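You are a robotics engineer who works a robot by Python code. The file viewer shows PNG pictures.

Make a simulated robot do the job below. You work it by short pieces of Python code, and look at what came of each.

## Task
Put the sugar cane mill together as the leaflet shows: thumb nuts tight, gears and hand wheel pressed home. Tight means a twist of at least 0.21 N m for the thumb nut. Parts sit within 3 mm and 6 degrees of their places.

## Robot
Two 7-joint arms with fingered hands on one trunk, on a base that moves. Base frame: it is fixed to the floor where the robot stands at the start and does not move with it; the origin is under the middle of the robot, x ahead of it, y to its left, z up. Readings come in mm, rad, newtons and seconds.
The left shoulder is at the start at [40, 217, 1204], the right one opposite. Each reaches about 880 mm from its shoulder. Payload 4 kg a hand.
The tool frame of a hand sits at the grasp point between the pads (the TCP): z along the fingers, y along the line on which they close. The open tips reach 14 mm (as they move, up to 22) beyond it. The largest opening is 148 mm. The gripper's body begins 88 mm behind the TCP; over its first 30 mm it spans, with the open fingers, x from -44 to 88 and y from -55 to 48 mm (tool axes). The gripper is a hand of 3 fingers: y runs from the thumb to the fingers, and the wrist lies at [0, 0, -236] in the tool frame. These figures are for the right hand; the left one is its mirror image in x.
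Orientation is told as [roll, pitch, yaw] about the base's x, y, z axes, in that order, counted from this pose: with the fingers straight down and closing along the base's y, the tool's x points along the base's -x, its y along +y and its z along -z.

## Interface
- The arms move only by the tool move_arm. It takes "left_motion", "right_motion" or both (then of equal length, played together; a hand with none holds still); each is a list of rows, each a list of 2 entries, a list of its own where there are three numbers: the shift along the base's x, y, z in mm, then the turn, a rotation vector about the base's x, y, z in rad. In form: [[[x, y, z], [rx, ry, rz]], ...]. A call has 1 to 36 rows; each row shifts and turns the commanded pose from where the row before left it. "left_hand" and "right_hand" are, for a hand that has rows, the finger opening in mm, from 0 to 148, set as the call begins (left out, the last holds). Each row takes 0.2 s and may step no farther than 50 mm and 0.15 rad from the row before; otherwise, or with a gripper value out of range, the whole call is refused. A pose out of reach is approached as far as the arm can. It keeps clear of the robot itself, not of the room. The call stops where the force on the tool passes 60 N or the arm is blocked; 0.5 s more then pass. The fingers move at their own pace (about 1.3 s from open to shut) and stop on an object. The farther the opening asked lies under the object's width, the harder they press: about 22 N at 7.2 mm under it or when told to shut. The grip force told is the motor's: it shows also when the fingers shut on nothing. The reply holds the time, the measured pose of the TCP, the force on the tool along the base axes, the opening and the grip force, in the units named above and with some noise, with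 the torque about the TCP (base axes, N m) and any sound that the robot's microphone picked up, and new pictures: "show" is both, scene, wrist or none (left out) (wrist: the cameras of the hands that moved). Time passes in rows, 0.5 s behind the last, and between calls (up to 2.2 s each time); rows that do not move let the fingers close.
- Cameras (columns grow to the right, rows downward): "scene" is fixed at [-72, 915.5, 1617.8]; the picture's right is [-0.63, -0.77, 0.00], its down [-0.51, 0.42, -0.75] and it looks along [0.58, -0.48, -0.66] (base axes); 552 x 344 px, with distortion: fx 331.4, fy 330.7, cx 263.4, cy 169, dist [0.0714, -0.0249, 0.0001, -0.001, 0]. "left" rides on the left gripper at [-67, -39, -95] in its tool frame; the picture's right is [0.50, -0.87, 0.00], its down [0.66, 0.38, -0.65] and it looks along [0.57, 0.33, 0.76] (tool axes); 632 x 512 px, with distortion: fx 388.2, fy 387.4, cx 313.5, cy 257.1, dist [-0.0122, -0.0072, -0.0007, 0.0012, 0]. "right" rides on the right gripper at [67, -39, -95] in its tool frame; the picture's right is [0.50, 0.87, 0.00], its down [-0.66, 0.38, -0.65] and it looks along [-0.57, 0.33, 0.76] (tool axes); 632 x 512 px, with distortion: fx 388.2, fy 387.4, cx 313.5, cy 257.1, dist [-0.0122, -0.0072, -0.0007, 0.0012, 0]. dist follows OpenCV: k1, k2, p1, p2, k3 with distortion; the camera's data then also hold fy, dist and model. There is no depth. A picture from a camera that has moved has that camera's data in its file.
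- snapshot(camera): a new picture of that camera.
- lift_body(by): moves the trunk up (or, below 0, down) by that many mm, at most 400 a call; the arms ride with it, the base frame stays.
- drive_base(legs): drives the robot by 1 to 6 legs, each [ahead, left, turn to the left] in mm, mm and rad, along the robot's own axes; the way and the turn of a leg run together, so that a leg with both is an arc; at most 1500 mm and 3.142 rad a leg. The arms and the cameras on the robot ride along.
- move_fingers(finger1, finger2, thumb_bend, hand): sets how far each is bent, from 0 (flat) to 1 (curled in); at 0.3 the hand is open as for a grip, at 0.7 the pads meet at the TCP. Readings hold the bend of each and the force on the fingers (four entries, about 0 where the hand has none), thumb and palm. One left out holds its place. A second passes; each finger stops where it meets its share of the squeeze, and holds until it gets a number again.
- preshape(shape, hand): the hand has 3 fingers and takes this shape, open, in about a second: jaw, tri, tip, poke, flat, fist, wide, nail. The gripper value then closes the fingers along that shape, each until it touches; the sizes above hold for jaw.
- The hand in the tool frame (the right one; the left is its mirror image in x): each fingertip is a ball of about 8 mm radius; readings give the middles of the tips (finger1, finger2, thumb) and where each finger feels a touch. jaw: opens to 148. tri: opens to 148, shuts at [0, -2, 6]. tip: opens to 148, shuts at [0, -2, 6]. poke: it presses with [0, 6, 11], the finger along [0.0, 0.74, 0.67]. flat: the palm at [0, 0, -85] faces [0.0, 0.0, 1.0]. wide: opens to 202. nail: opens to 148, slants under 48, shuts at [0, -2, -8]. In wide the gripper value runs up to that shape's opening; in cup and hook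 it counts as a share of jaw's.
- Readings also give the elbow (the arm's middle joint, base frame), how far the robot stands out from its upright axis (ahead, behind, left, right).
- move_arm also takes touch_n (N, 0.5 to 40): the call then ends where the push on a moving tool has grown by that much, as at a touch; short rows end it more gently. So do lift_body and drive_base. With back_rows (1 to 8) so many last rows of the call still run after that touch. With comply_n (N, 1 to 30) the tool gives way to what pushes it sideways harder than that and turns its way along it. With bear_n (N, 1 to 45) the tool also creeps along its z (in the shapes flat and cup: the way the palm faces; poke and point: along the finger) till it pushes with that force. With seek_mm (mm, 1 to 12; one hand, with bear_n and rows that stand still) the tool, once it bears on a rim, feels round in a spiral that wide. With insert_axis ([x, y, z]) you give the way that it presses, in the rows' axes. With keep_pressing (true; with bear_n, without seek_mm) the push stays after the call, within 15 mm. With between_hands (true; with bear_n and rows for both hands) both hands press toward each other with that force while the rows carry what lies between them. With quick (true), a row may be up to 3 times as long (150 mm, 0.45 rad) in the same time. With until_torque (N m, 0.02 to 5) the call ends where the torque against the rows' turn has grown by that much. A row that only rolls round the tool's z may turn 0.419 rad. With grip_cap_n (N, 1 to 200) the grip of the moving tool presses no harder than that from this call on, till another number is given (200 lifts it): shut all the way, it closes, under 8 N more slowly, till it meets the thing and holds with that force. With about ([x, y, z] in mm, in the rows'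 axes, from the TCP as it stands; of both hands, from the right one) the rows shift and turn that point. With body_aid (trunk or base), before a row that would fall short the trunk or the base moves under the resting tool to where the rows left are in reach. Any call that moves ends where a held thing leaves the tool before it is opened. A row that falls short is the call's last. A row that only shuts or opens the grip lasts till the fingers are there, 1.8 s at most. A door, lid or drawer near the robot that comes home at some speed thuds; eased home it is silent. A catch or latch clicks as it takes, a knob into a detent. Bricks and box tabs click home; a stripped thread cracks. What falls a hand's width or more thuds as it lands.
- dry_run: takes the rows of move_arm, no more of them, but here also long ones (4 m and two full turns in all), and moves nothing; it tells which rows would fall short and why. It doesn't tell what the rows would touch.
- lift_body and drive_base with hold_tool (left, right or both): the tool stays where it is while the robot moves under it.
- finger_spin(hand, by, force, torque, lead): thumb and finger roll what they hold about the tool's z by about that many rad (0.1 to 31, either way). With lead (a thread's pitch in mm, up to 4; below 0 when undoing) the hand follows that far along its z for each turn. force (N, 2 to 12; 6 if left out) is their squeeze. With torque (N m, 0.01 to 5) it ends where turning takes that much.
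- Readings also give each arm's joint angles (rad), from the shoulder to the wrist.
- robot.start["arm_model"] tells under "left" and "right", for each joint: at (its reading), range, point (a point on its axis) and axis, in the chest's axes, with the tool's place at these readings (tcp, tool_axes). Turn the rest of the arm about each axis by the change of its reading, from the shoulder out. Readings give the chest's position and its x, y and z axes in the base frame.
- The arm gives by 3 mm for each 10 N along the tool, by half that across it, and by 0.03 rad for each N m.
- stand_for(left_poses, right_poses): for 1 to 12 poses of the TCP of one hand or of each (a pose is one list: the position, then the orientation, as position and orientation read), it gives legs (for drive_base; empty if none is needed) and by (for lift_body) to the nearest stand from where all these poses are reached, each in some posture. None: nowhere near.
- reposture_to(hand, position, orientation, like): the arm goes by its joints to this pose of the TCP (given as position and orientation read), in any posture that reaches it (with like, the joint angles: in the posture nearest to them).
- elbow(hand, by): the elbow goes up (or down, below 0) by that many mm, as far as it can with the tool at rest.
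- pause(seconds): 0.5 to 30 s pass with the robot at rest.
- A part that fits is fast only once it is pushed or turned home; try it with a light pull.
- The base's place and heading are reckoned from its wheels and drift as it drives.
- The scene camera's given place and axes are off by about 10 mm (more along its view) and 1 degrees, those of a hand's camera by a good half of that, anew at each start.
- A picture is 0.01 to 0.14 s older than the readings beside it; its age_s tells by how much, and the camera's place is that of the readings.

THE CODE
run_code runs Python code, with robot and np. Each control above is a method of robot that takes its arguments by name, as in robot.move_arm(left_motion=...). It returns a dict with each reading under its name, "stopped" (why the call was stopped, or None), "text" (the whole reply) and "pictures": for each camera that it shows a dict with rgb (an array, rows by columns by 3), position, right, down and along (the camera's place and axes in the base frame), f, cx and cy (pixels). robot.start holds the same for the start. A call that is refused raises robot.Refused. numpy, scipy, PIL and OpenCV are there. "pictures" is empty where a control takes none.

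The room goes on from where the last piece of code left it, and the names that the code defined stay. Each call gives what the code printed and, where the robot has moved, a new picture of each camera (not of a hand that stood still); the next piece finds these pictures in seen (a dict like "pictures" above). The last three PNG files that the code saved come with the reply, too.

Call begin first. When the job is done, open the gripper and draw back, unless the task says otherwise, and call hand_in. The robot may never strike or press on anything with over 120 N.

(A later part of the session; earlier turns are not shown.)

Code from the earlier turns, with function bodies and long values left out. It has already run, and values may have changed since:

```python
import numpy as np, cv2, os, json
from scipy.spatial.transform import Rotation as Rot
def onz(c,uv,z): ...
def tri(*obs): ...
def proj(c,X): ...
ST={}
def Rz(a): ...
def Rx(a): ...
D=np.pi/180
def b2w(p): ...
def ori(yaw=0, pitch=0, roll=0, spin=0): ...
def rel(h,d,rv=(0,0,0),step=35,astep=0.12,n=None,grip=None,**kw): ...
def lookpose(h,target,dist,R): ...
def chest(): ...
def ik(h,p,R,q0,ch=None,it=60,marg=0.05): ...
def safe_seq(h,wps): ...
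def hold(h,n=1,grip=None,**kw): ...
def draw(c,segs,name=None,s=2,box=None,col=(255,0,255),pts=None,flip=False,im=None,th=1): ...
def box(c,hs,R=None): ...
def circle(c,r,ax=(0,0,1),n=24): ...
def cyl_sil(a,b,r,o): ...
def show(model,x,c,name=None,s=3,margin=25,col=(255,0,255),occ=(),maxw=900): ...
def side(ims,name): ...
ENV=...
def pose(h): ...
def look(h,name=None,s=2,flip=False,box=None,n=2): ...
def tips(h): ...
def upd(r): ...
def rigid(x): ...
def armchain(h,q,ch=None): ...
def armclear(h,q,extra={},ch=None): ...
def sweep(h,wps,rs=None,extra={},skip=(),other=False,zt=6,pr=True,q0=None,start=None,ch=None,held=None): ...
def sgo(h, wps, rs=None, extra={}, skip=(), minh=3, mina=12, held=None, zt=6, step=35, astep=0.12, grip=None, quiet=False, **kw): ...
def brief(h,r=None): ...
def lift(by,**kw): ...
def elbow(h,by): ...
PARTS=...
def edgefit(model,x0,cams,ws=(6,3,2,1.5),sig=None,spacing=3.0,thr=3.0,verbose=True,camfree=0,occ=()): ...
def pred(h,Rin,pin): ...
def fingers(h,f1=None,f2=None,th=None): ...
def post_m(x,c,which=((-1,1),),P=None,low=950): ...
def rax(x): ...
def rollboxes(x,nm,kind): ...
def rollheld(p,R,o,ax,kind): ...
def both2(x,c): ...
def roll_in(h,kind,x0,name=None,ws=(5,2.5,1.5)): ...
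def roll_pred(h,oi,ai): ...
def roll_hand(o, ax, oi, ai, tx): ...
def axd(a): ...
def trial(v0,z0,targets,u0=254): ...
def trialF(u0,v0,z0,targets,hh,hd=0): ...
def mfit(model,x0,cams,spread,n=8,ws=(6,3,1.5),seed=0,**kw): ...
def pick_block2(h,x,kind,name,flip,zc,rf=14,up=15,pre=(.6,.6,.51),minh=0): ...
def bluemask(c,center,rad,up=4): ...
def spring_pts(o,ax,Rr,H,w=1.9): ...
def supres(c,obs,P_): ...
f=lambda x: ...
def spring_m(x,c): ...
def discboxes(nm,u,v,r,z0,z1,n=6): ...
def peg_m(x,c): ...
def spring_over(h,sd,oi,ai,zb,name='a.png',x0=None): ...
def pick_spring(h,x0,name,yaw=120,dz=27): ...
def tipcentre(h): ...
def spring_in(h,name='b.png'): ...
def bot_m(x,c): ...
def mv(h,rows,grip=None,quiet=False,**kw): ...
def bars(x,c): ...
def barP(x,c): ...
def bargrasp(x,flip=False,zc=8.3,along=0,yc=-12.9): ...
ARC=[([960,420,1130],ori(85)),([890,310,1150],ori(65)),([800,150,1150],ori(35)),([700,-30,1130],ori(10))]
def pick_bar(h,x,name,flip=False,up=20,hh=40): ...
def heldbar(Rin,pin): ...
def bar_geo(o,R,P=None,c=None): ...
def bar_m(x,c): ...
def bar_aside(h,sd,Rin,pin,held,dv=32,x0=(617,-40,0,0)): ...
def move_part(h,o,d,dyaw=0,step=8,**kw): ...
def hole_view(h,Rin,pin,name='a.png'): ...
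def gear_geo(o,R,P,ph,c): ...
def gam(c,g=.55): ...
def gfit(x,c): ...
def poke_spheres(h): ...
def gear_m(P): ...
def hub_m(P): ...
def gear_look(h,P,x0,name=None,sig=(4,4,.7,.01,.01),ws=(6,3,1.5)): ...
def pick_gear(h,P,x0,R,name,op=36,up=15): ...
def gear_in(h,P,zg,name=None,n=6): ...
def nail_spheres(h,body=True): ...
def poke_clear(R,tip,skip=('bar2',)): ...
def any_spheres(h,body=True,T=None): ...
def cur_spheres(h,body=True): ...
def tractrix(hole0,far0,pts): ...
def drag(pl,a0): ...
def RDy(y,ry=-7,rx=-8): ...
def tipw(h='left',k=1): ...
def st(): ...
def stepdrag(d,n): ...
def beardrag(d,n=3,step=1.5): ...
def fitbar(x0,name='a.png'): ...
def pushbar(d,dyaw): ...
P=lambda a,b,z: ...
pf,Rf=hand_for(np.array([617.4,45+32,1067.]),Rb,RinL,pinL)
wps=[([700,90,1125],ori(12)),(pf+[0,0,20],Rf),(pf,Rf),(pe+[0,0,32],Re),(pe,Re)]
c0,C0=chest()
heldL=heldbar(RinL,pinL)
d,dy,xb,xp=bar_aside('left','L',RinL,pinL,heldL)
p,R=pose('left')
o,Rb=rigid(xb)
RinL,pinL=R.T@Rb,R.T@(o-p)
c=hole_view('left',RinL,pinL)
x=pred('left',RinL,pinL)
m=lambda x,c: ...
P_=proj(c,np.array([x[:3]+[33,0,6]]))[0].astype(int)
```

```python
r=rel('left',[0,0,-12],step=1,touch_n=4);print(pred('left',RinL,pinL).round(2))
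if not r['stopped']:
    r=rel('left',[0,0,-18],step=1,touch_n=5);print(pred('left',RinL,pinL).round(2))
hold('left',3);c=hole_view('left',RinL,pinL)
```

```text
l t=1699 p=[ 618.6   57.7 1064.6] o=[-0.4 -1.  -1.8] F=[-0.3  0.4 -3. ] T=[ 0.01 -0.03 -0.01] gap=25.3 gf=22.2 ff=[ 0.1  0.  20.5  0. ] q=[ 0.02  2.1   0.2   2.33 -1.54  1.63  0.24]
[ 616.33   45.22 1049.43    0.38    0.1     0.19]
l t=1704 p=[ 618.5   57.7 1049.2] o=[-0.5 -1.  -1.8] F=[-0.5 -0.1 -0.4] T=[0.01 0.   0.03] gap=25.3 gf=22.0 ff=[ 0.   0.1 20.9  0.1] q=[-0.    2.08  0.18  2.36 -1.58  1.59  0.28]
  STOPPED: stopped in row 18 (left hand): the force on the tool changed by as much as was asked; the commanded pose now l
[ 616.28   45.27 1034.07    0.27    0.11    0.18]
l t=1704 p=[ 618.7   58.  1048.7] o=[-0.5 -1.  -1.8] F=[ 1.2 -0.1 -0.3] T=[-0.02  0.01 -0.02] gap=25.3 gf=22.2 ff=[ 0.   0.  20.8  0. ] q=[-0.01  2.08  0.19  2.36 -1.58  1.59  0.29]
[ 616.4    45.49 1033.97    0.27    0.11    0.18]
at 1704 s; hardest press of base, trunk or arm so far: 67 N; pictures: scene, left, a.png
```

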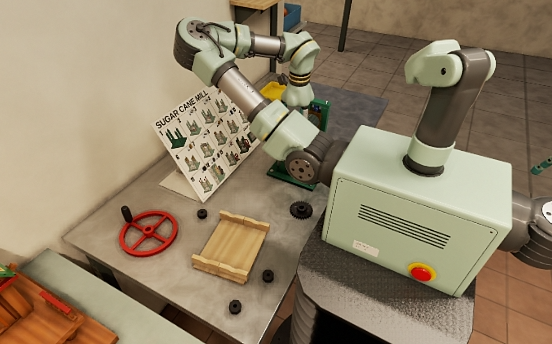

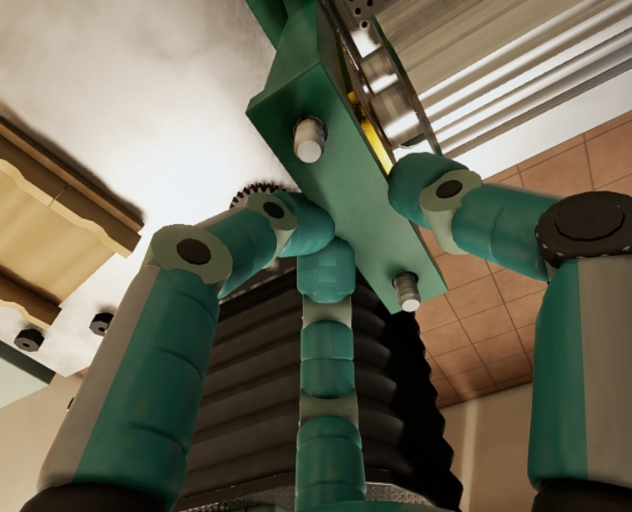

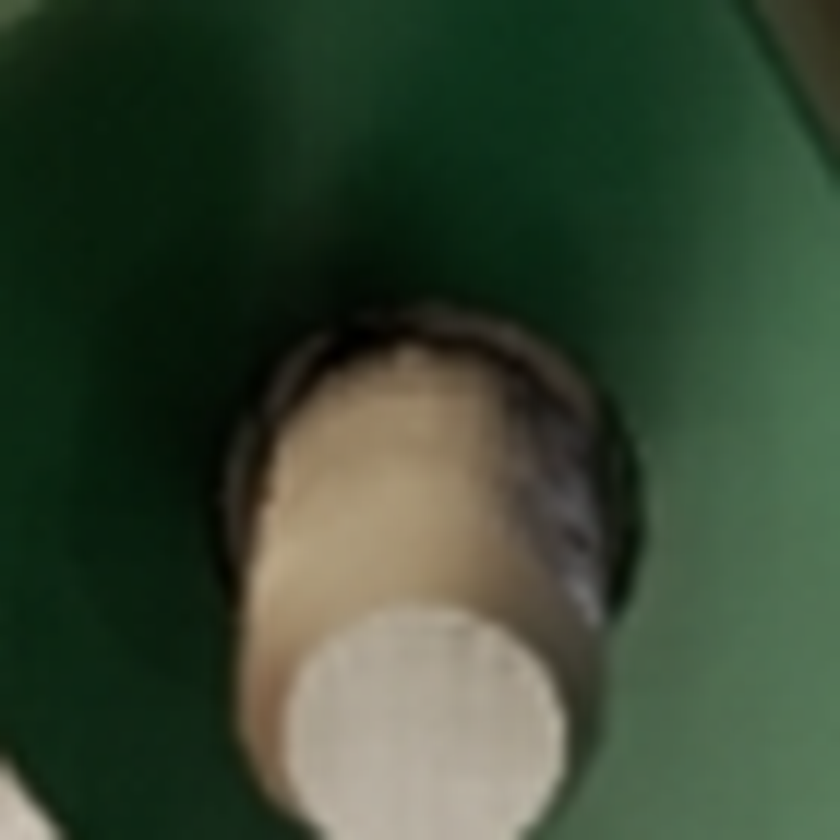

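```python
fingers('left',.61,.61,.52);rel('left',[0,0,40],step=6,touch_n=4)
print(ENV['barR']);b=ENV['barR'];ENV['barL']=(b[0]+[0,170,0],b[1],b[2])
sgo('left',[([680,90,1130],ori(8))],extra=PARTS,step=15)
hold('left',2,120,quiet=True);hold('left',4,quiet=True)
c=look('left','a.png',s=1.5)
```

```text
tips r [24.5 24.7 40.2] z [5.7 6.4 5.8] bend [0.61, 0.61, 0.52] {}
l t=1708 p=[ 618.8   58.  1089.2] o=[-0.6 -1.  -1.8] F=[-0.   0.9 -0.2] T=[ 0.01 -0.04  0.01] gap=42.3 gf=0.0 ff=[0. 0. 0. 0.] q=[ 0.06  2.14  0.22  2.29 -1.5   1.67  0.18]
(array([ 617.4, -125. , 1041. ]), array([47., 12.,  6.]), array([[1., 0., 0.],
       [0., 1., 0.],
       [0., 0., 1.]]))
l t=1709 p=[ 680.    90.3 1129.7] o=[0.  0.1 8. ] F=[-0.5  0.  -0.5] T=[-0.01 -0.   -0.04] gap=42.4 gf=0.1 ff=[0.  0.1 0.  0. ] q=[ 0.4   2.15 -0.08  2.16 -1.53  1.89 -0.02]
at 1712 s; hardest press of base, trunk or arm so far: 67 N; pictures: scene, left, a.png
```

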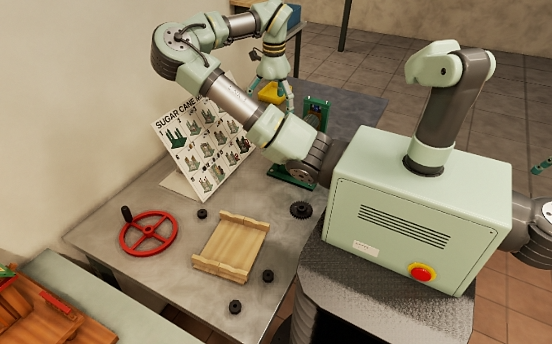

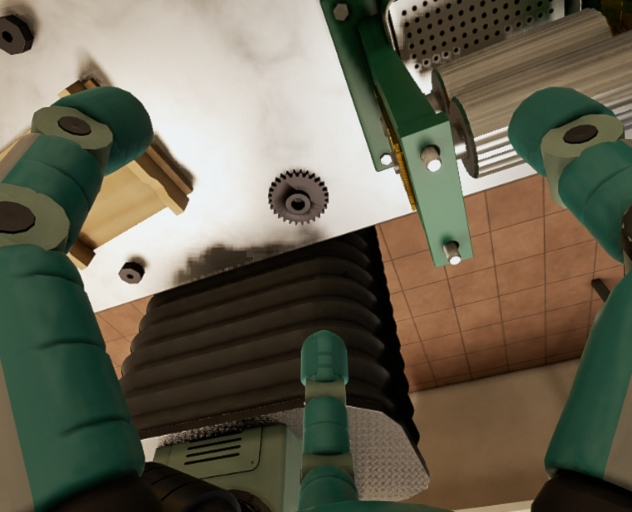

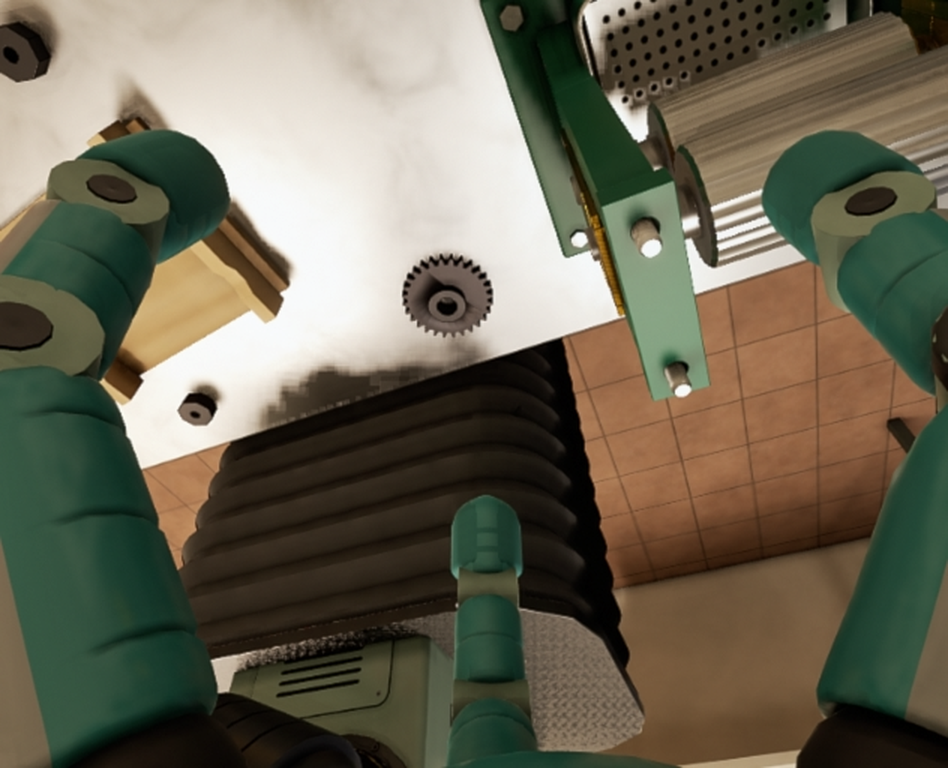

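```python
sgo('left',[ARC[2]],extra=PARTS,step=25,quiet=True);lift(80,hold_tool='left')
sgo('left',[([860,300,1150],ori(60)),([880,420,1100],ori(85))],extra=PARTS,step=25,quiet=True)
hold('left',2,148,quiet=True)
cw=[]
for yaw,dist in[(90,240),(150,230)]:
    R=ori(yaw);p=lookpose('left',[891,479,830],dist,R);p[2]=max(p[2],925);print(p)
    sgo('left',[(p+[0,0,20],R),(p,R)],extra=PARTS,step=20,quiet=True);hold('left',3,quiet=True);cw.append(look('left','ab'[len(cw)]+'.png',s=1.7))
```

```text
chest [ 257.  345. 1235.] [-407.0, 99.0] None
[930.549 547.618 925.   ]
  hand (52.4, 'house', 'cam', 1.0) arm (15.7, 'house', 8) other 490 ikerr 24
  hand (52.4, 'house', 'cam', 0.0) arm (34.7, 'house', 8) other 490 ikerr 25
left hand would fall short: row 1, 2 (row 1: joint 2, 5, 6 at its end (1 is at the shoulder); short by 186.0 mm and 0.087 rad; another posture of the arm reaches the last pose; with body_aid the robot looks for a place from which the rows are in reach)
Traceback (most recent call last):
  File "code294", line 7, in <module>
    sgo('left',[(p+[0,0,20],R),(p,R)],extra=PARTS,step=20,quiet=True);hold('left',3,quiet=True);cw.append(look('left','ab'[len(cw)]+'.png',s=1.7))
    ~~~^^^^^^^^^^^^^^^^^^^^^^^^^^^^^^^^^^^^^^^^^^^^^^^^^^^^^^^^^^^^^^
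  File "code70", line 50, in sgo
    sweep(h,wps,rs,extra,skip,True,zt,held=held);print(t);raise Abort('path not clear')
                                                          ^^^^^^^^^^^^^^^^^^^^^^^^^^^^^
Abort: path not clear
at 1722 s; hardest press of base, trunk or arm so far: 67 N; pictures: scene, right, left
```

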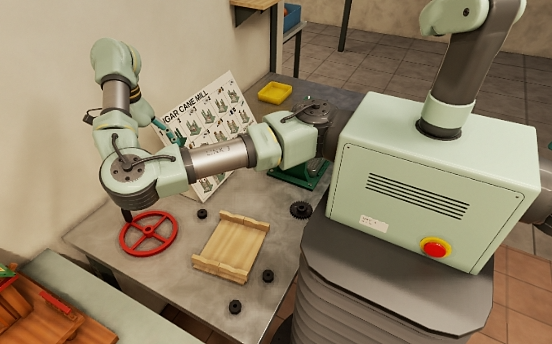

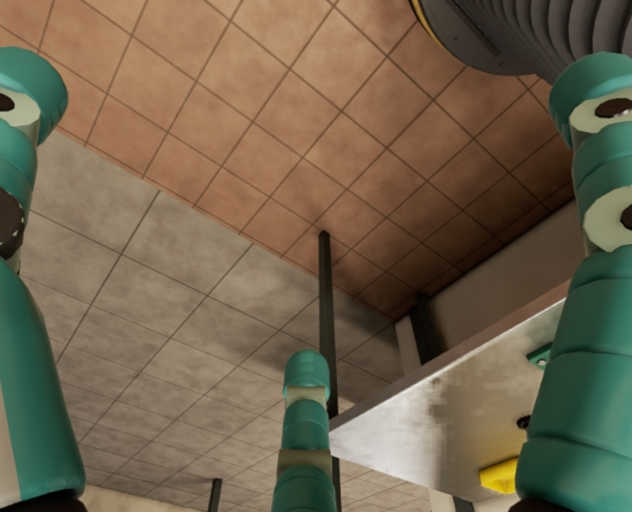

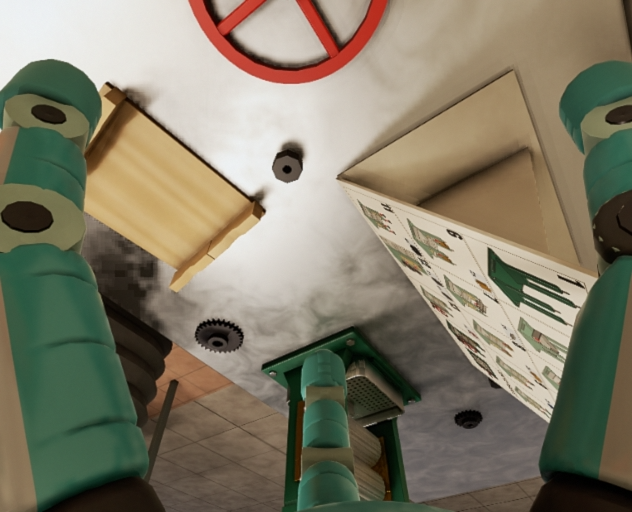

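```python
brief('left');print(ENV['house'])
c0,C0=chest()
for dz in(0,90):
  ch=(c0+[0,0,dz],C0)
  for z in(840,950):
    for yaw in(90,):
        out=[]
        for q0 in [ST['left_joint angles'],[1.8,2.2,-2.1,1.1,-1.8,1.3,.5],[1.2,2.3,-1.,1.5,-1.,1.3,.5],[.3,2.3,0,1.5,-.5,1.3,.5]]:
            q,e1,e2=ik('left',[891,479,z],ori(yaw),q0,ch,it=100,marg=.03);print(dz,z,yaw,q.round(2),round(e1,1),round(e2,3),armclear('left',q,PARTS,ch),armchain('left',q,ch)[0][3].round())
```

```text
l t=1722 p=[ 880.2  420.3 1099.7] o=[ 0.2 -0.5 84.9] F=[ 0.4  0.1 -0.3] T=[-0.    0.01  0.  ] gap=147.5 gf=0.0 ff=[0.  0.  0.  0.1] q=[ 1.65  2.56 -1.2   1.87 -2.61  2.64 -0.3 ]
(array([ 800., 1000., 1000.]), array([400., 310., 400.]), array([[1., 0., 0.],
       [0., 1., 0.],
       [0., 0., 1.]]))
0 840 90 [ 2.14  2.54 -1.76  1.38 -2.83  2.2  -0.33] 49.3 0.139 (70.0, 'house', 8) [ 704.  545. 1077.]
0 840 90 [ 1.48  2.54 -2.17  1.67 -1.85  1.08  0.4 ] 0.0 0.0 (18.9, 'house', 8) [ 701.  596. 1243.]
0 840 90 [ 1.48  2.54 -2.17  1.67 -1.85  1.08  0.39] 0.0 0.0 (18.8, 'house', 8) [ 700.  596. 1243.]
0 840 90 [ 2.14  2.54 -1.76  1.38 -2.83  2.2  -0.33] 49.3 0.139 (70.0, 'house', 8) [ 704.  545. 1077.]
0 950 90 [ 1.94  2.54 -1.54  1.58 -2.83  2.48 -0.39] 41.2 0.101 (41.0, 'house', 8) [ 705.  574. 1134.]
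0 950 90 [ 1.01  2.54 -2.02  1.79 -1.38  0.9   0.29] 0.0 0.0 (57.2, 'house', 8) [ 702.  558. 1376.]
0 950 90 [ 1.94  2.54 -1.54  1.58 -2.83  2.48 -0.39] 41.2 0.101 (41.0, 'house', 8) [ 705.  574. 1134.]
0 950 90 [ 1.94  2.54 -1.54  1.58 -2.83  2.48 -0.39] 41.2 0.101 (41.0, 'house', 8) [ 705.  574. 1134.]
90 840 90 [ 2.33  2.54 -1.87  1.08 -2.83  1.95 -0.38] 51.0 0.146 (72.3, 'wall', 22) [ 704.  508. 1122.]
90 840 90 [ 1.76  2.53 -2.34  1.49 -2.    1.06  0.36] 0.1 0.0 (28.7, 'house', 8) [ 700.  586. 1250.]
90 840 90 [ 1.64  2.42 -2.46  1.49 -1.78  0.84  0.44] 0.0 0.0 (46.0, 'house', 8) [ 728.  569. 1284.]
90 840 90 [ 1.58  2.37 -2.52  1.49 -1.68  0.74  0.47] 0.2 0.0 (56.7, 'house', 8) [ 740.  558. 1297.]
90 950 90 [ 2.1   2.54 -1.72  1.42 -2.83  2.26 -0.34] 48.3 0.133 (63.7, 'house', 8) [ 705.  551. 1177.]
90 950 90 [ 1.41  2.53 -2.13  1.7  -1.79  1.06  0.4 ] 0.0 0.0 (21.0, 'house', 8) [ 701.  594. 1356.]
90 950 90 [ 1.41  2.54 -2.13  1.7  -1.79  1.06  0.39] 0.0 0.0 (20.6, 'house', 8) [ 701.  594. 1355.]
90 950 90 [ 2.1   2.54 -1.72  1.42 -2.83  2.26 -0.34] 48.3 0.133 (63.7, 'house', 8) [ 705.  551. 1177.]
at 1722 s; hardest press of base, trunk or arm so far: 67 N; pictures: none, as the robot has not moved
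```

```python
sgo('left',[([930,370,1130],ori(90))],extra=PARTS,step=20)
lift(60,hold_tool='left')
print(b2w(ST['left_elbow']).round());elbow('left',250)
wps=[([900,470,1000],ori(90)),([891,479,840],ori(90))]
hold('left',1,60,quiet=True)
sweep('left',wps,rs=(40,40,40));print(safe_seq('left',wps),sweep.q.round(2))
```

```text
l t=1724 p=[ 929.8  370.5 1129.9] o=[-0.1  0.2 90. ] F=[-0.3 -0.5 -0.6] T=[0.   0.01 0.02] gap=147.5 gf=0.0 ff=[0.  0.1 0.  0.1] q=[ 1.5   2.4  -1.16  1.68 -2.44  2.48 -0.08]
  arm clear (56.7, 'house', 8)
chest [ 256.  346. 1298.] [-467.0, 39.0] None
[ 740.  559. 1283.]
l t=1728 p=[ 929.3  372.4 1129.2] o=[-0.1  0.3 89.9] F=[0.4 0.6 0.8] T=[0.02 0.   0.02] gap=147.5 gf=0.1 ff=[0.  0.1 0.  0. ] q=[ 0.57  2.5  -1.63  1.74 -0.99  1.02  0.18]
  elbow [ 718.  460. 1527.]
  hand (68.6, 'leaf', 'th', 0.0) arm (111.7, 'house', 8)  
  hand (4.5, 'table', 'f1', 1.0) arm (98.4, 'house', 8)  
every row is in reach [ 1.31  2.22 -2.57  1.55 -1.25  0.47  0.41]
at 1730 s; hardest press of base, trunk or arm so far: 67 N; pictures: scene, right, left
```

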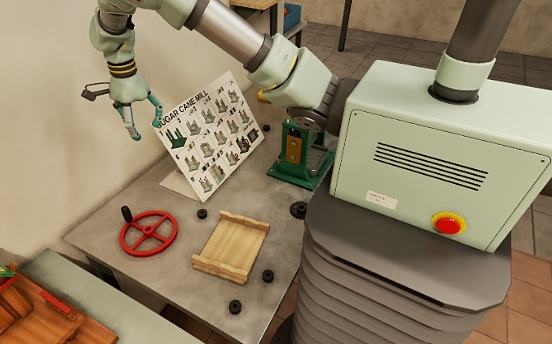

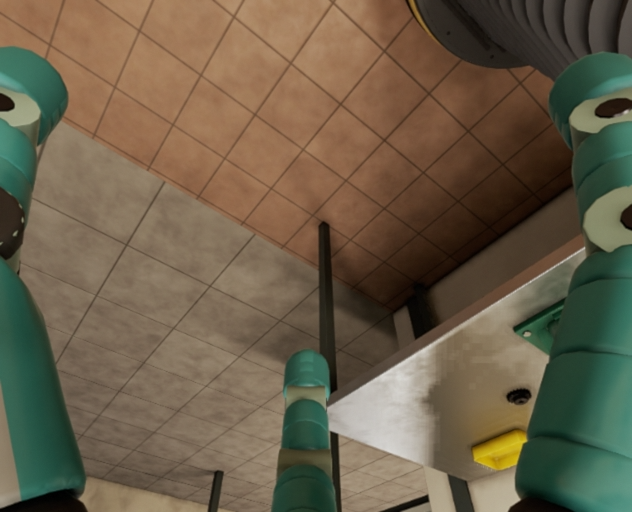

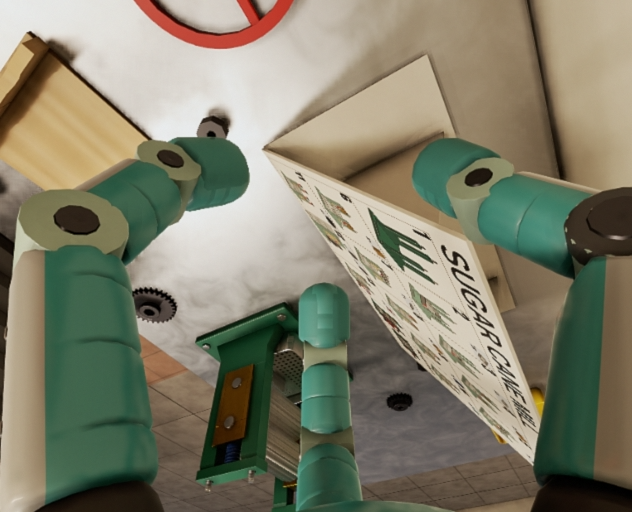

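```python
hold('left',2,148,quiet=True)
cw=[]
for p,yaw in[([900,480,950],90),([891,440,950],10),([850,460,945],170)]:
    sgo('left',[(p,ori(yaw))],extra=PARTS,step=20);hold('left',3,quiet=True);cw.append(look('left','abc'[len(cw)]+'.png',s=1.7))
```

```text
l t=1734 p=[899.8 479.2 949.9] o=[-0.1  0.3 89.9] F=[-0.6 -0.5  0.4] T=[-0.01  0.04  0.05] gap=147.3 gf=0.1 ff=[0.1 0.  0.  0. ] q=[ 0.95  2.35 -2.24  1.7  -1.05  0.58  0.2 ]
l t=1738 p=[890.8 440.6 950.3] o=[ 0.2 -0.1 10.4] F=[ 0.3 -0.1  0.1] T=[ 0.03 -0.    0.03] gap=147.3 gf=0.0 ff=[0.1 0.  0.1 0. ] q=[ 0.99  2.36 -2.13  1.8  -1.36  0.66 -0.88]
l t=1744 p=[850. 460. 945.] o=[ -0.2  -0.3 169.7] F=[ 0.5  0.6 -0.9] T=[-0.   -0.01  0.02] gap=147.3 gf=0.1 ff=[0.  0.  0.1 0.1] q=[ 0.67  2.25 -2.26  1.92 -0.56  0.22  1.42]
at 1745 s; hardest press of base, trunk or arm so far: 67 N; pictures: scene, left, a.png, b.png, c.png
```

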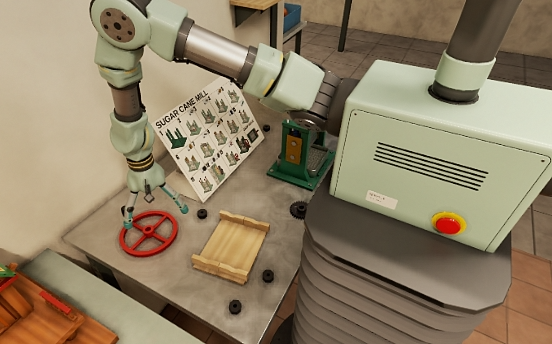

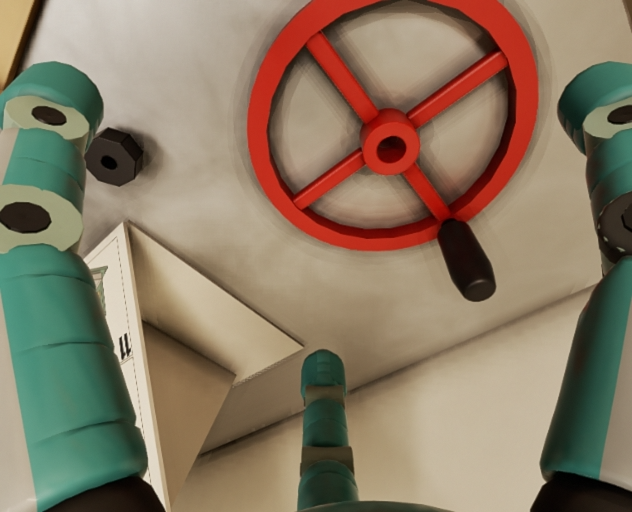

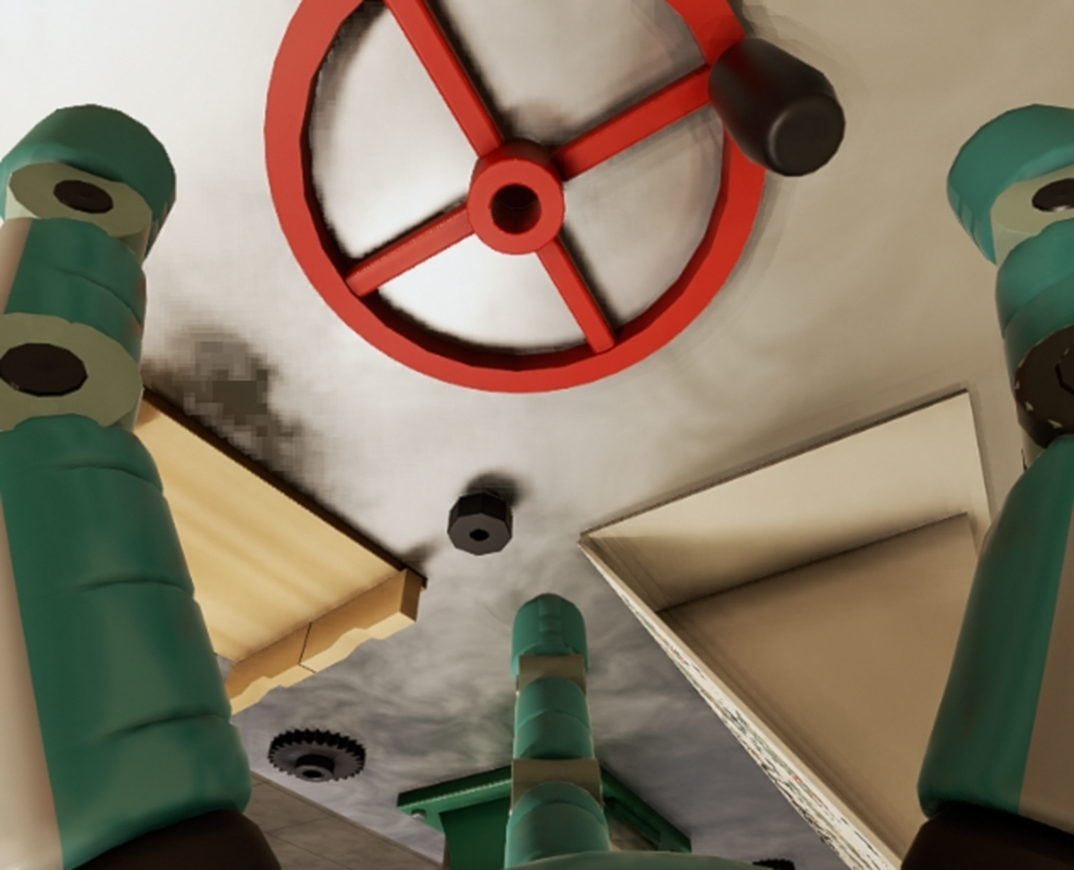

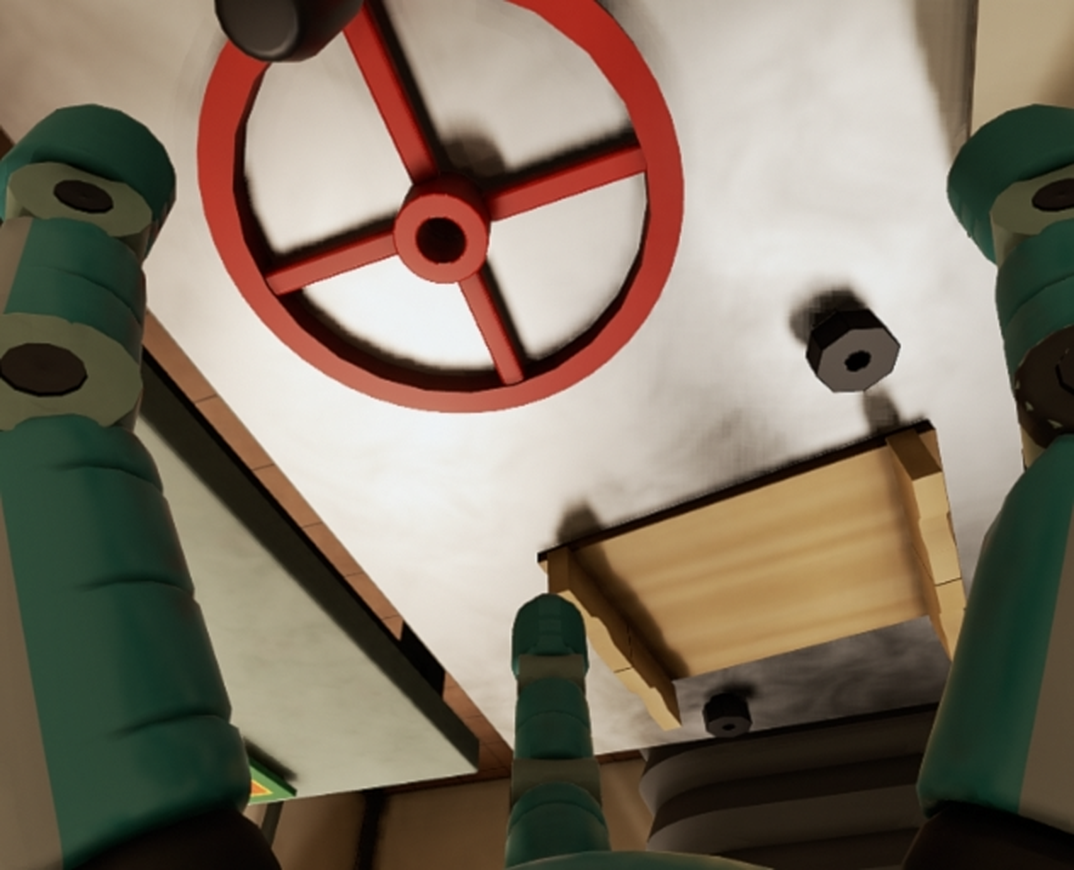

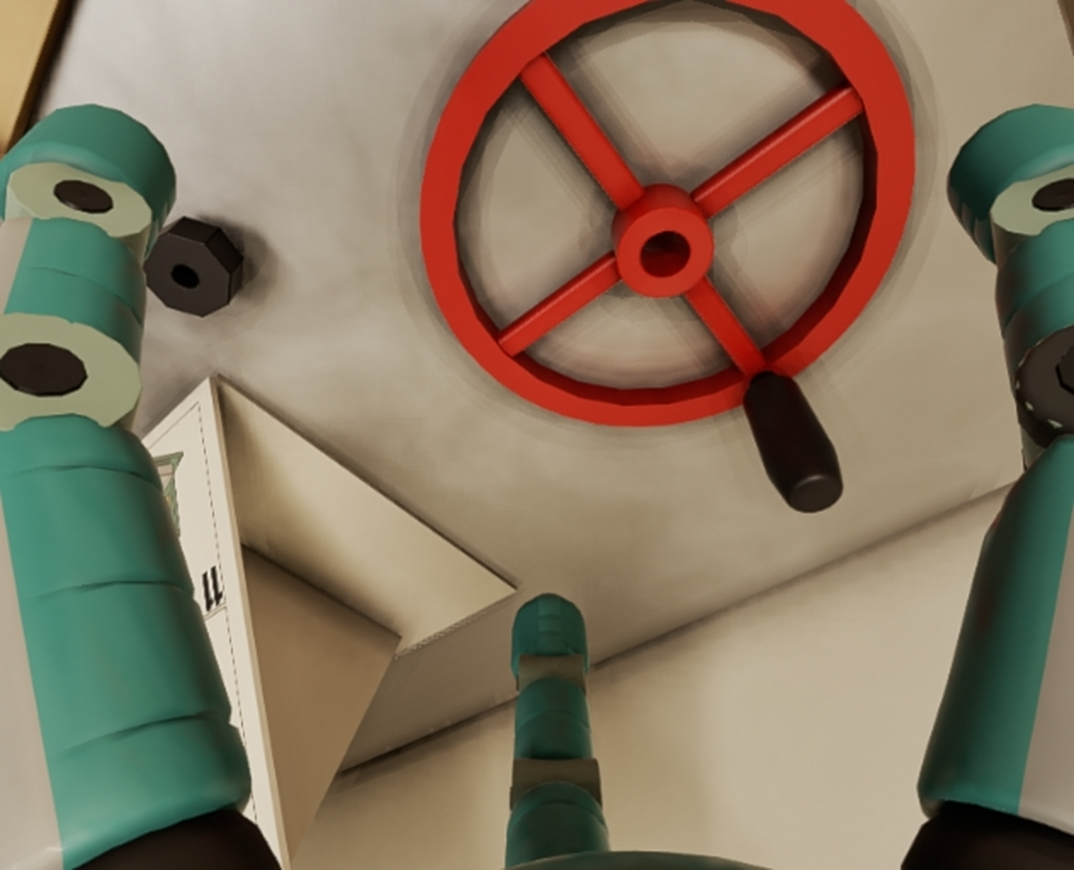

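```python
WP=dict(ro=80.,ri=66.,T=12.,rh=15.,H=22.,rb=7.,sw=4.5,sz=10.)
def wheel_geo(o,R,P,c,spokes=True):
    ax=R[:,2];cp=c['position']
    sg=circle(o+ax*P['H'],P['rh'],ax,n=24)+circle(o+ax*P['H'],P['rb'],ax,n=14)+cyl_sil(o+ax*(P['sz']+1),o+ax*(P['H']-.5),P['rh'],cp)
    sg+=circle(o+ax*P['T'],P['ro'],ax,n=48)+circle(o+ax*P['T'],P['ri'],ax,n=48)+circle(o,P['ro'],ax,n=48)+circle(o,P['ri'],ax,n=48)
    oc=[box(o+ax*P['H']/2,[P['rh']*.95,P['rh']*.255,P['H']/2-.1],R@Rz(t*D)) for t in range(0,180,30)]
    rm=(P['ro']+P['ri'])/2
    oc+=[box(o+R@Rz(t*D)@[rm,0,P['T']/2],[(P['ro']-P['ri'])/2-.9,rm*.135,P['T']/2-.1],R@Rz(t*D)) for t in range(0,360,15)]
    oc+=[box(o+R@[rm,0,P['T']+31],[11,11,31],R)]
    if spokes:
        for k in range(4):
            Rk=R@Rz(k*np.pi/2)
            for s in(1,-1): sg.append([o+Rk@[P['rh']+3,s*P['sw'],P['sz']],o+Rk@[P['ri']-3,s*P['sw'],P['sz']]])
            oc.append(box(o+Rk@[40,0,P['sz']/2+1],[27,P['sw']-.3,P['sz']/2-1.2],Rk))
    return sg,oc
keys=list(WP)
def wfull(x,c): return wheel_geo(*rigid([x[0],x[1],x[2],0,0,x[3]]),dict(zip(keys,x[4:])),c)
hubp=tri((cw[0],(516/1.7,207/1.7)),(cw[1],(441/1.7,240/1.7)),(cw[2],(665/1.7,253/1.7)));print(hubp)
print(onz(cw[0],(520/1.7,391/1.7),833),onz(cw[0],(520/1.7,370/1.7),833),onz(cw[0],(607/1.7,348/1.7),831),onz(cw[0],(357/1.7,283/1.7),831))
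x0=np.r_[hubp[0][:2],821,0,list(WP.values())];x0[4+4]=hubp[0][2]-821
xw=edgefit(wfull,x0,cw,ws=(8,5,3,2,1.5),sig=[4,4,.01,5,5,5,3,2,3,2,2,2],spacing=2,thr=2,camfree=.4)
print(dict(zip(keys,xw[4:].round(2))))
side([show(wfull,xw,c,s=2,maxw=600) for c in cw[::2]],'a.png')
```

```text
(array([888.339, 478.627, 842.79 ]), array([0.758, 0.757, 0.164]))
[848.947 409.086 833.   ] [854.286 418.096 833.   ] [888.488 408.789 831.   ] [821.773 480.058 831.   ]
fit [888.32 478.48 821.    -0.57  81.33  70.09  11.28  15.74  21.67   8.28   4.59   8.64] n/med px [(659, 0.19), (747, 0.19), (772, 0.23)]
cam shifts [[-0.2, -0.1, 0.1], [0.6, -0.2, -0.3], [-0.5, 0.3, -0.2]]
{'ro': np.float64(81.33), 'ri': np.float64(70.09), 'T': np.float64(11.28), 'rh': np.float64(15.74), 'H': np.float64(21.67), 'rb': np.float64(8.28), 'sw': np.float64(4.59), 'sz': np.float64(8.64)}
at 1745 s; hardest press of base, trunk or arm so far: 67 N; pictures: a.png
```

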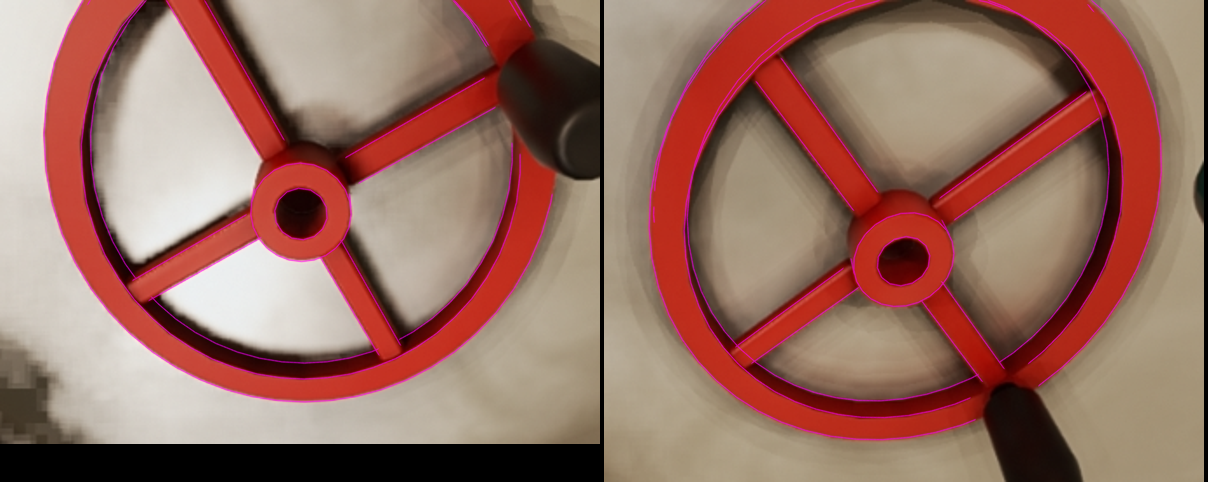

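```python
WP=dict(zip(keys,map(float,xw[4:])))
def wheel_m(x,c): return wheel_geo(*rigid(x),WP,c)
XW=np.array([xw[0],xw[1],821,0,0,xw[3]])
for k in [k for k in PARTS if k.startswith('wheel') or k=='whandle']: del PARTS[k]
def set_wheel(x):
    PARTS.update(discboxes('wheel',x[0],x[1],82,821,833));PARTS['whub']=box([x[0],x[1],832],[14,14,11]);hp=np.array(x[:2])+76*np.array([np.cos(x[5]*D),np.sin(x[5]*D)]);PARTS['whandle']=box([*hp,860],[11,11,39])
set_wheel(XW)
hold('left',2,44,quiet=True);hold('left',3,quiet=True);tips('left')
Rg=ori(104)
sgo('left',[([880,470,940],ori(130)),([XW[0],XW[1],925],Rg),([XW[0],XW[1],875],Rg)],extra=PARTS,step=15);hold('left',2,quiet=True)
c=look('left');x=edgefit(wheel_m,XW,[c],ws=(5,3,1.5),sig=[4,4,.7,.01,.01,2],spacing=2,thr=2);show(wheel_m,x,c,'a.png',s=2);print(tipcentre('left'))
```

```text
tips r [29.9 29.9 29.5] z [6.5 6.5 6.2] bend [0.58, 0.58, 0.58] {}
l t=1751 p=[888.5 478.4 875.4] o=[  0.3   0.1 104.5] F=[-0.   0.4  0.8] T=[ 0.04 -0.04  0.01] gap=43.8 gf=0.1 ff=[0.  0.  0.  0.1] q=[ 1.11  2.22 -2.47  1.64 -1.03  0.41  0.53]
fit [888.12 478.82 820.65   0.     0.    -0.56] n/med px [(468, 0.28)]
[0.012 0.28 ]
at 1752 s; hardest press of base, trunk or arm so far: 67 N; pictures: scene, left, a.png
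```

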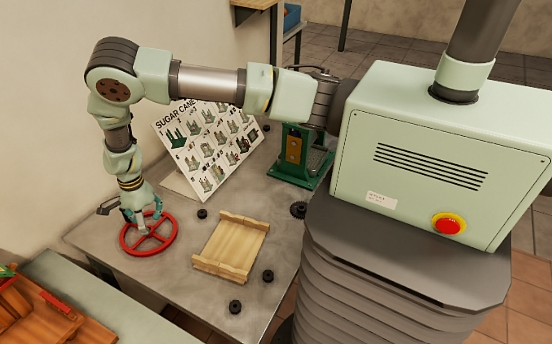

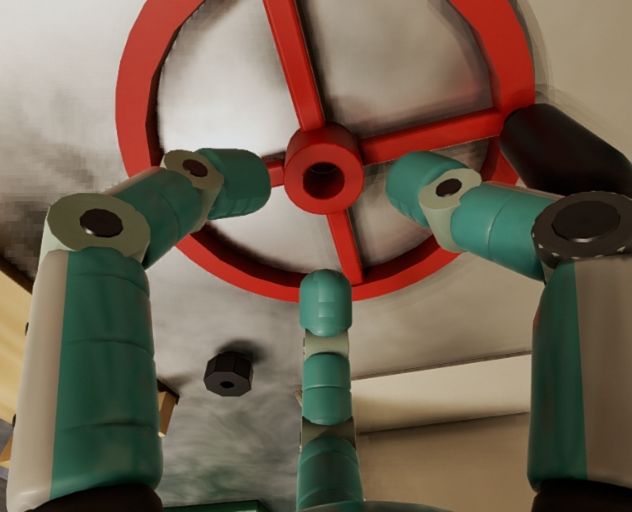

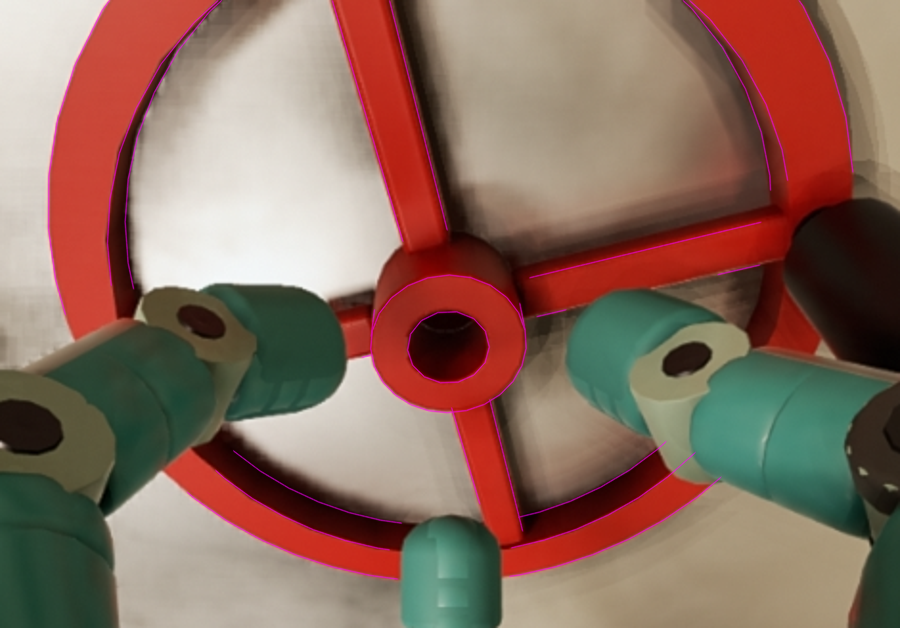

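```python
XW=x.copy();Rg=ori(135)
sgo('left',[([XW[0],XW[1],875],Rg)],extra=PARTS,step=10,astep=.08,minh=1,quiet=True);hold('left',2,quiet=True)
c=look('left');x=edgefit(wheel_m,XW,[c],ws=(4,2,1.5),sig=[4,4,.7,.01,.01,2],spacing=2,thr=2)
sgo('left',[([x[0],x[1],851],Rg)],extra={k:v for k,v in PARTS.items() if k!='whub'},step=4,minh=1,touch_n=4,quiet=True)
r=rel('left',[0,0,-10],step=1,touch_n=4);rel('left',[0,0,.4],n=1,quiet=True)
hold('left',1,0,grip_cap_n=200,quiet=True);hold('left',4);tips('left')
rel('left',[0,0,12],step=2,quiet=True);hold('left',5);tips('left')
c=look('left');p,R=c['tcp']
x2=edgefit(wheel_m,x+[0,0,12,0,0,0],[c],ws=(6,3,1.5),sig=[3,3,4,4,4,4],spacing=2,thr=2);show(wheel_m,x2,c,'a.png',s=2);print(R.T@(x2[:3]-p))
```

```text
fit [888.5  478.31 821.03   0.     0.    -0.25] n/med px [(496, 0.27)]
l t=1759 p=[888.5 478.6 845.8] o=[  0.1   0.2 135. ] F=[0.3 0.5 1.7] T=[ 0.01  0.05 -0.02] gap=43.6 gf=0.0 ff=[2.3 0.1 0.  0. ] q=[ 1.29  2.23 -2.56  1.58 -1.24  0.45  1.18]
  STOPPED: stopped in row 10 (left hand): the force on the tool changed by as much as was asked; the commanded pose now l
l t=1762 p=[888.5 478.4 845.1] o=[  0.1   0.2 134.9] F=[ 0.5  0.2 -0.2] T=[0.03 0.04 0.01] gap=27.5 gf=15.5 ff=[13.9 12.3 13.7  0. ] q=[ 1.29  2.23 -2.56  1.58 -1.24  0.45  1.19]
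  tips r [20.8 19.6 20.5] z [5.  5.2 5.5] bend [0.63, 0.64, 0.62] {'left_touch': [[-13.0, 9.1, 4.6], [12.5, 7.8, 4.9], [-0.3, -16.2, 5.0]]}
l t=1764 p=[888.6 478.4 856.9] o=[  0.2   0.2 134.9] F=[ 0.3  0.5 -3.2] T=[-0.04  0.02  0.03] gap=26.8 gf=22.1 ff=[21.4 18.3 18.6  0. ] q=[ 1.25  2.24 -2.52  1.6  -1.23  0.46  1.18]
  tips r [20.8 19.4 20.3] z [5.  5.  4.8] bend [0.64, 0.64, 0.63] {'left_touch': [[-13.0, 9.1, 5.5], [12.3, 7.8, 4.8], [-0.8, -16.0, 4.9]]}
fit [887.91 478.1  832.99  -0.86   0.83  -0.05] n/med px [(409, 0.3)]
[-0.436  0.696 23.794]
at 1764 s; hardest press of base, trunk or arm so far: 67 N; pictures: scene, left, a.png
```

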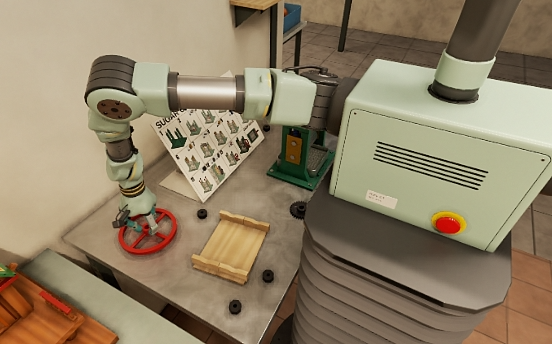

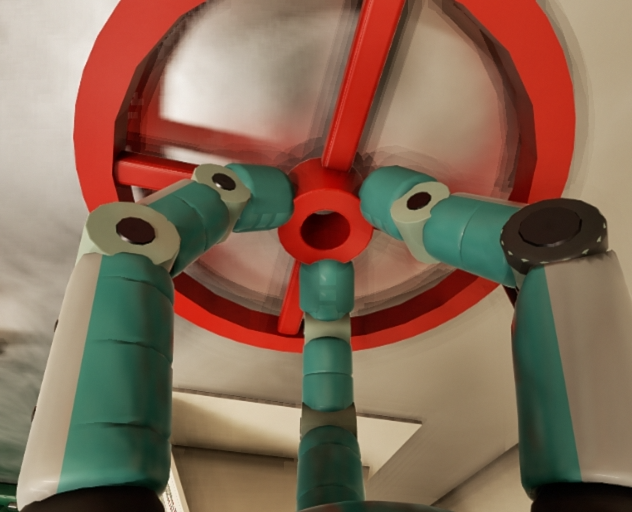

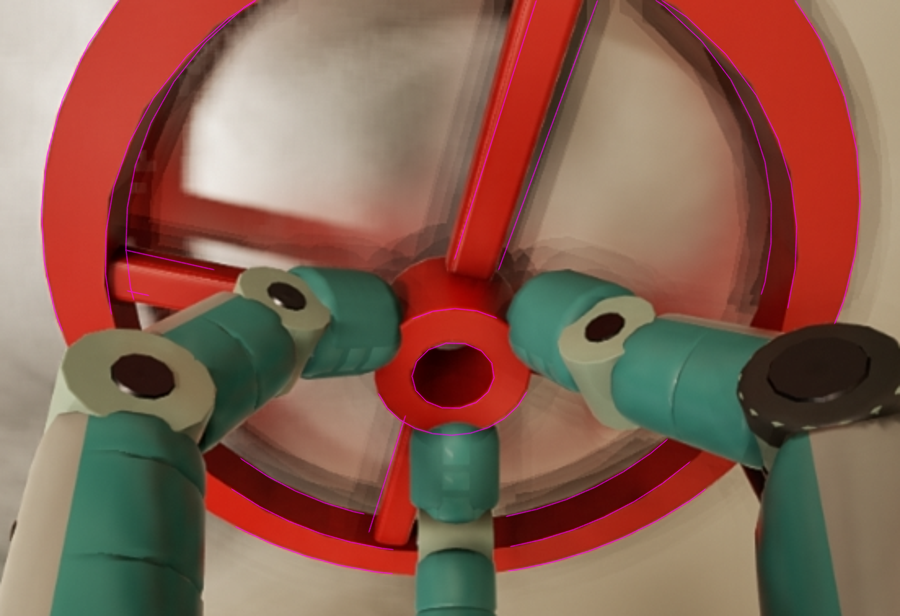

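```python
def wheel_in(h,x0,name='a.png',n=3):
    c=look(h);p,R=c['tcp']
    def m(x,c): return wheel_geo(p+R@x[:3],R@Rx(np.pi)@Rot.from_euler('xy',x[3:5]*D).as_matrix()@Rz(x[5]*D),WP,c)
    x=mfit(m,x0,[c],[.5,.5,.5,.5,.5,3],n=n,ws=(5,3,1.5),sig=[3,3,4,4,4,6],spacing=2,thr=2)
    if name: show(m,x,c,name,s=2)
    return x,c
p,R=pose('left');Rw=rigid(x2)[1];a=Rot.from_matrix((R@Rx(np.pi)).T@Rw).as_euler('xyz')/D;print(a)
wi,c=wheel_in('left',np.r_[-.4,.7,23.8,a[0],a[1],a[2]-2],n=4)
upd(robot.pause(seconds=10));tips('left');wi,c=wheel_in('left',wi,n=2)
```

```text
[-0.576  0.787 45.028]
  777 [-0.5   0.71 23.83 -1.    0.1  43.7 ] [(412, 0.28)]
  774 [-0.5   0.71 23.84 -1.    0.09 44.34] [(410, 0.28)]
  753 [-0.49  0.71 23.82 -1.    0.12 43.83] [(414, 0.3)]
  tips r [20.8 18.5 20.3] z [5.  4.9 4.8] bend [0.63, 0.64, 0.63] {'left_touch': [[-13.2, 8.5, 6.0], [11.6, 7.9, 5.1], [-0.3, -15.3, 5.1]]}
  779 [-0.44  1.05 23.82 -1.1  -0.21 44.63] [(413, 0.28)]
  769 [-0.49  1.06 23.85 -1.08 -0.28 43.94] [(415, 0.29)]
at 1774 s; hardest press of base, trunk or arm so far: 67 N; pictures: scene, a.png
```

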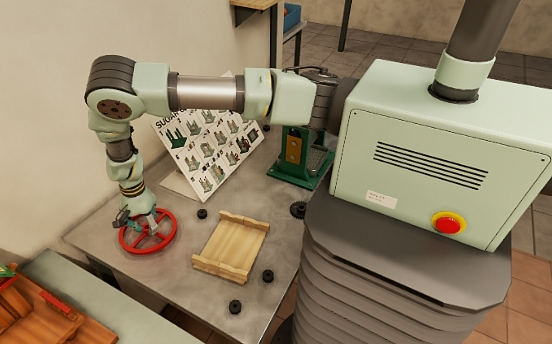

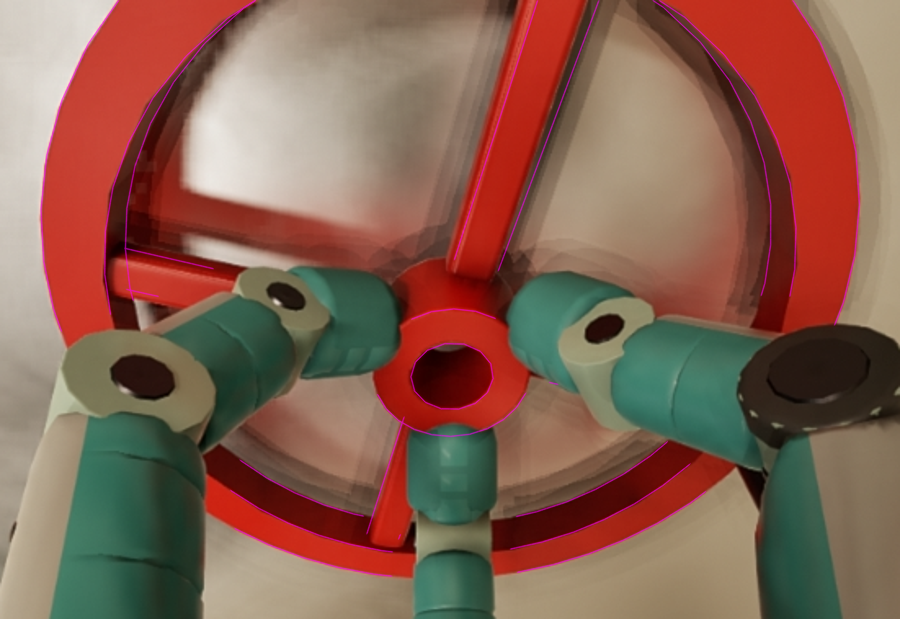

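```python
for k in [k for k in PARTS if k.startswith('wheel') or k in('whandle','whub')]: del PARTS[k]
heldW=np.array([[76*np.cos(a),76*np.sin(a),18] for a in np.arange(0,360,15)*D])
wps=[([888,478,925],ori(135)),([780,410,930],ori(115)),([745,310,930],ori(90)),([715,215,925],ori(70)),([705,185,900],ori(60)),([705,185,850],ori(60))]
sweep('left',wps,extra=PARTS,held=heldW);print(safe_seq('left',wps),sweep.q.round(2))
print({k:(ENV[k][0],ENV[k][1]) for k in ['plate','foot1','column']})
```

```text
Traceback (most recent call last):
  File "code303", line 4, in <module>
    sweep('left',wps,extra=PARTS,held=heldW);print(safe_seq('left',wps),sweep.q.round(2))
    ~~~~~^^^^^^^^^^^^^^^^^^^^^^^^^^^^^^^^^^^
  File "code70", line 19, in sweep
    if held is not None: S_=np.vstack([S_,np.c_[held,np.full(len(held),6)]])
                            ~~~~~~~~~^^^^^^^^^^^^^^^^^^^^^^^^^^^^^^^^^^^^^^^
ValueError: all the input array dimensions except for the concatenation axis must match exactly, but along dimension 1, the array at index 0 has size 5 and the array at index 1 has size 4
at 1774 s; hardest press of base, trunk or arm so far: 67 N; pictures: none, as the robot has not moved
```

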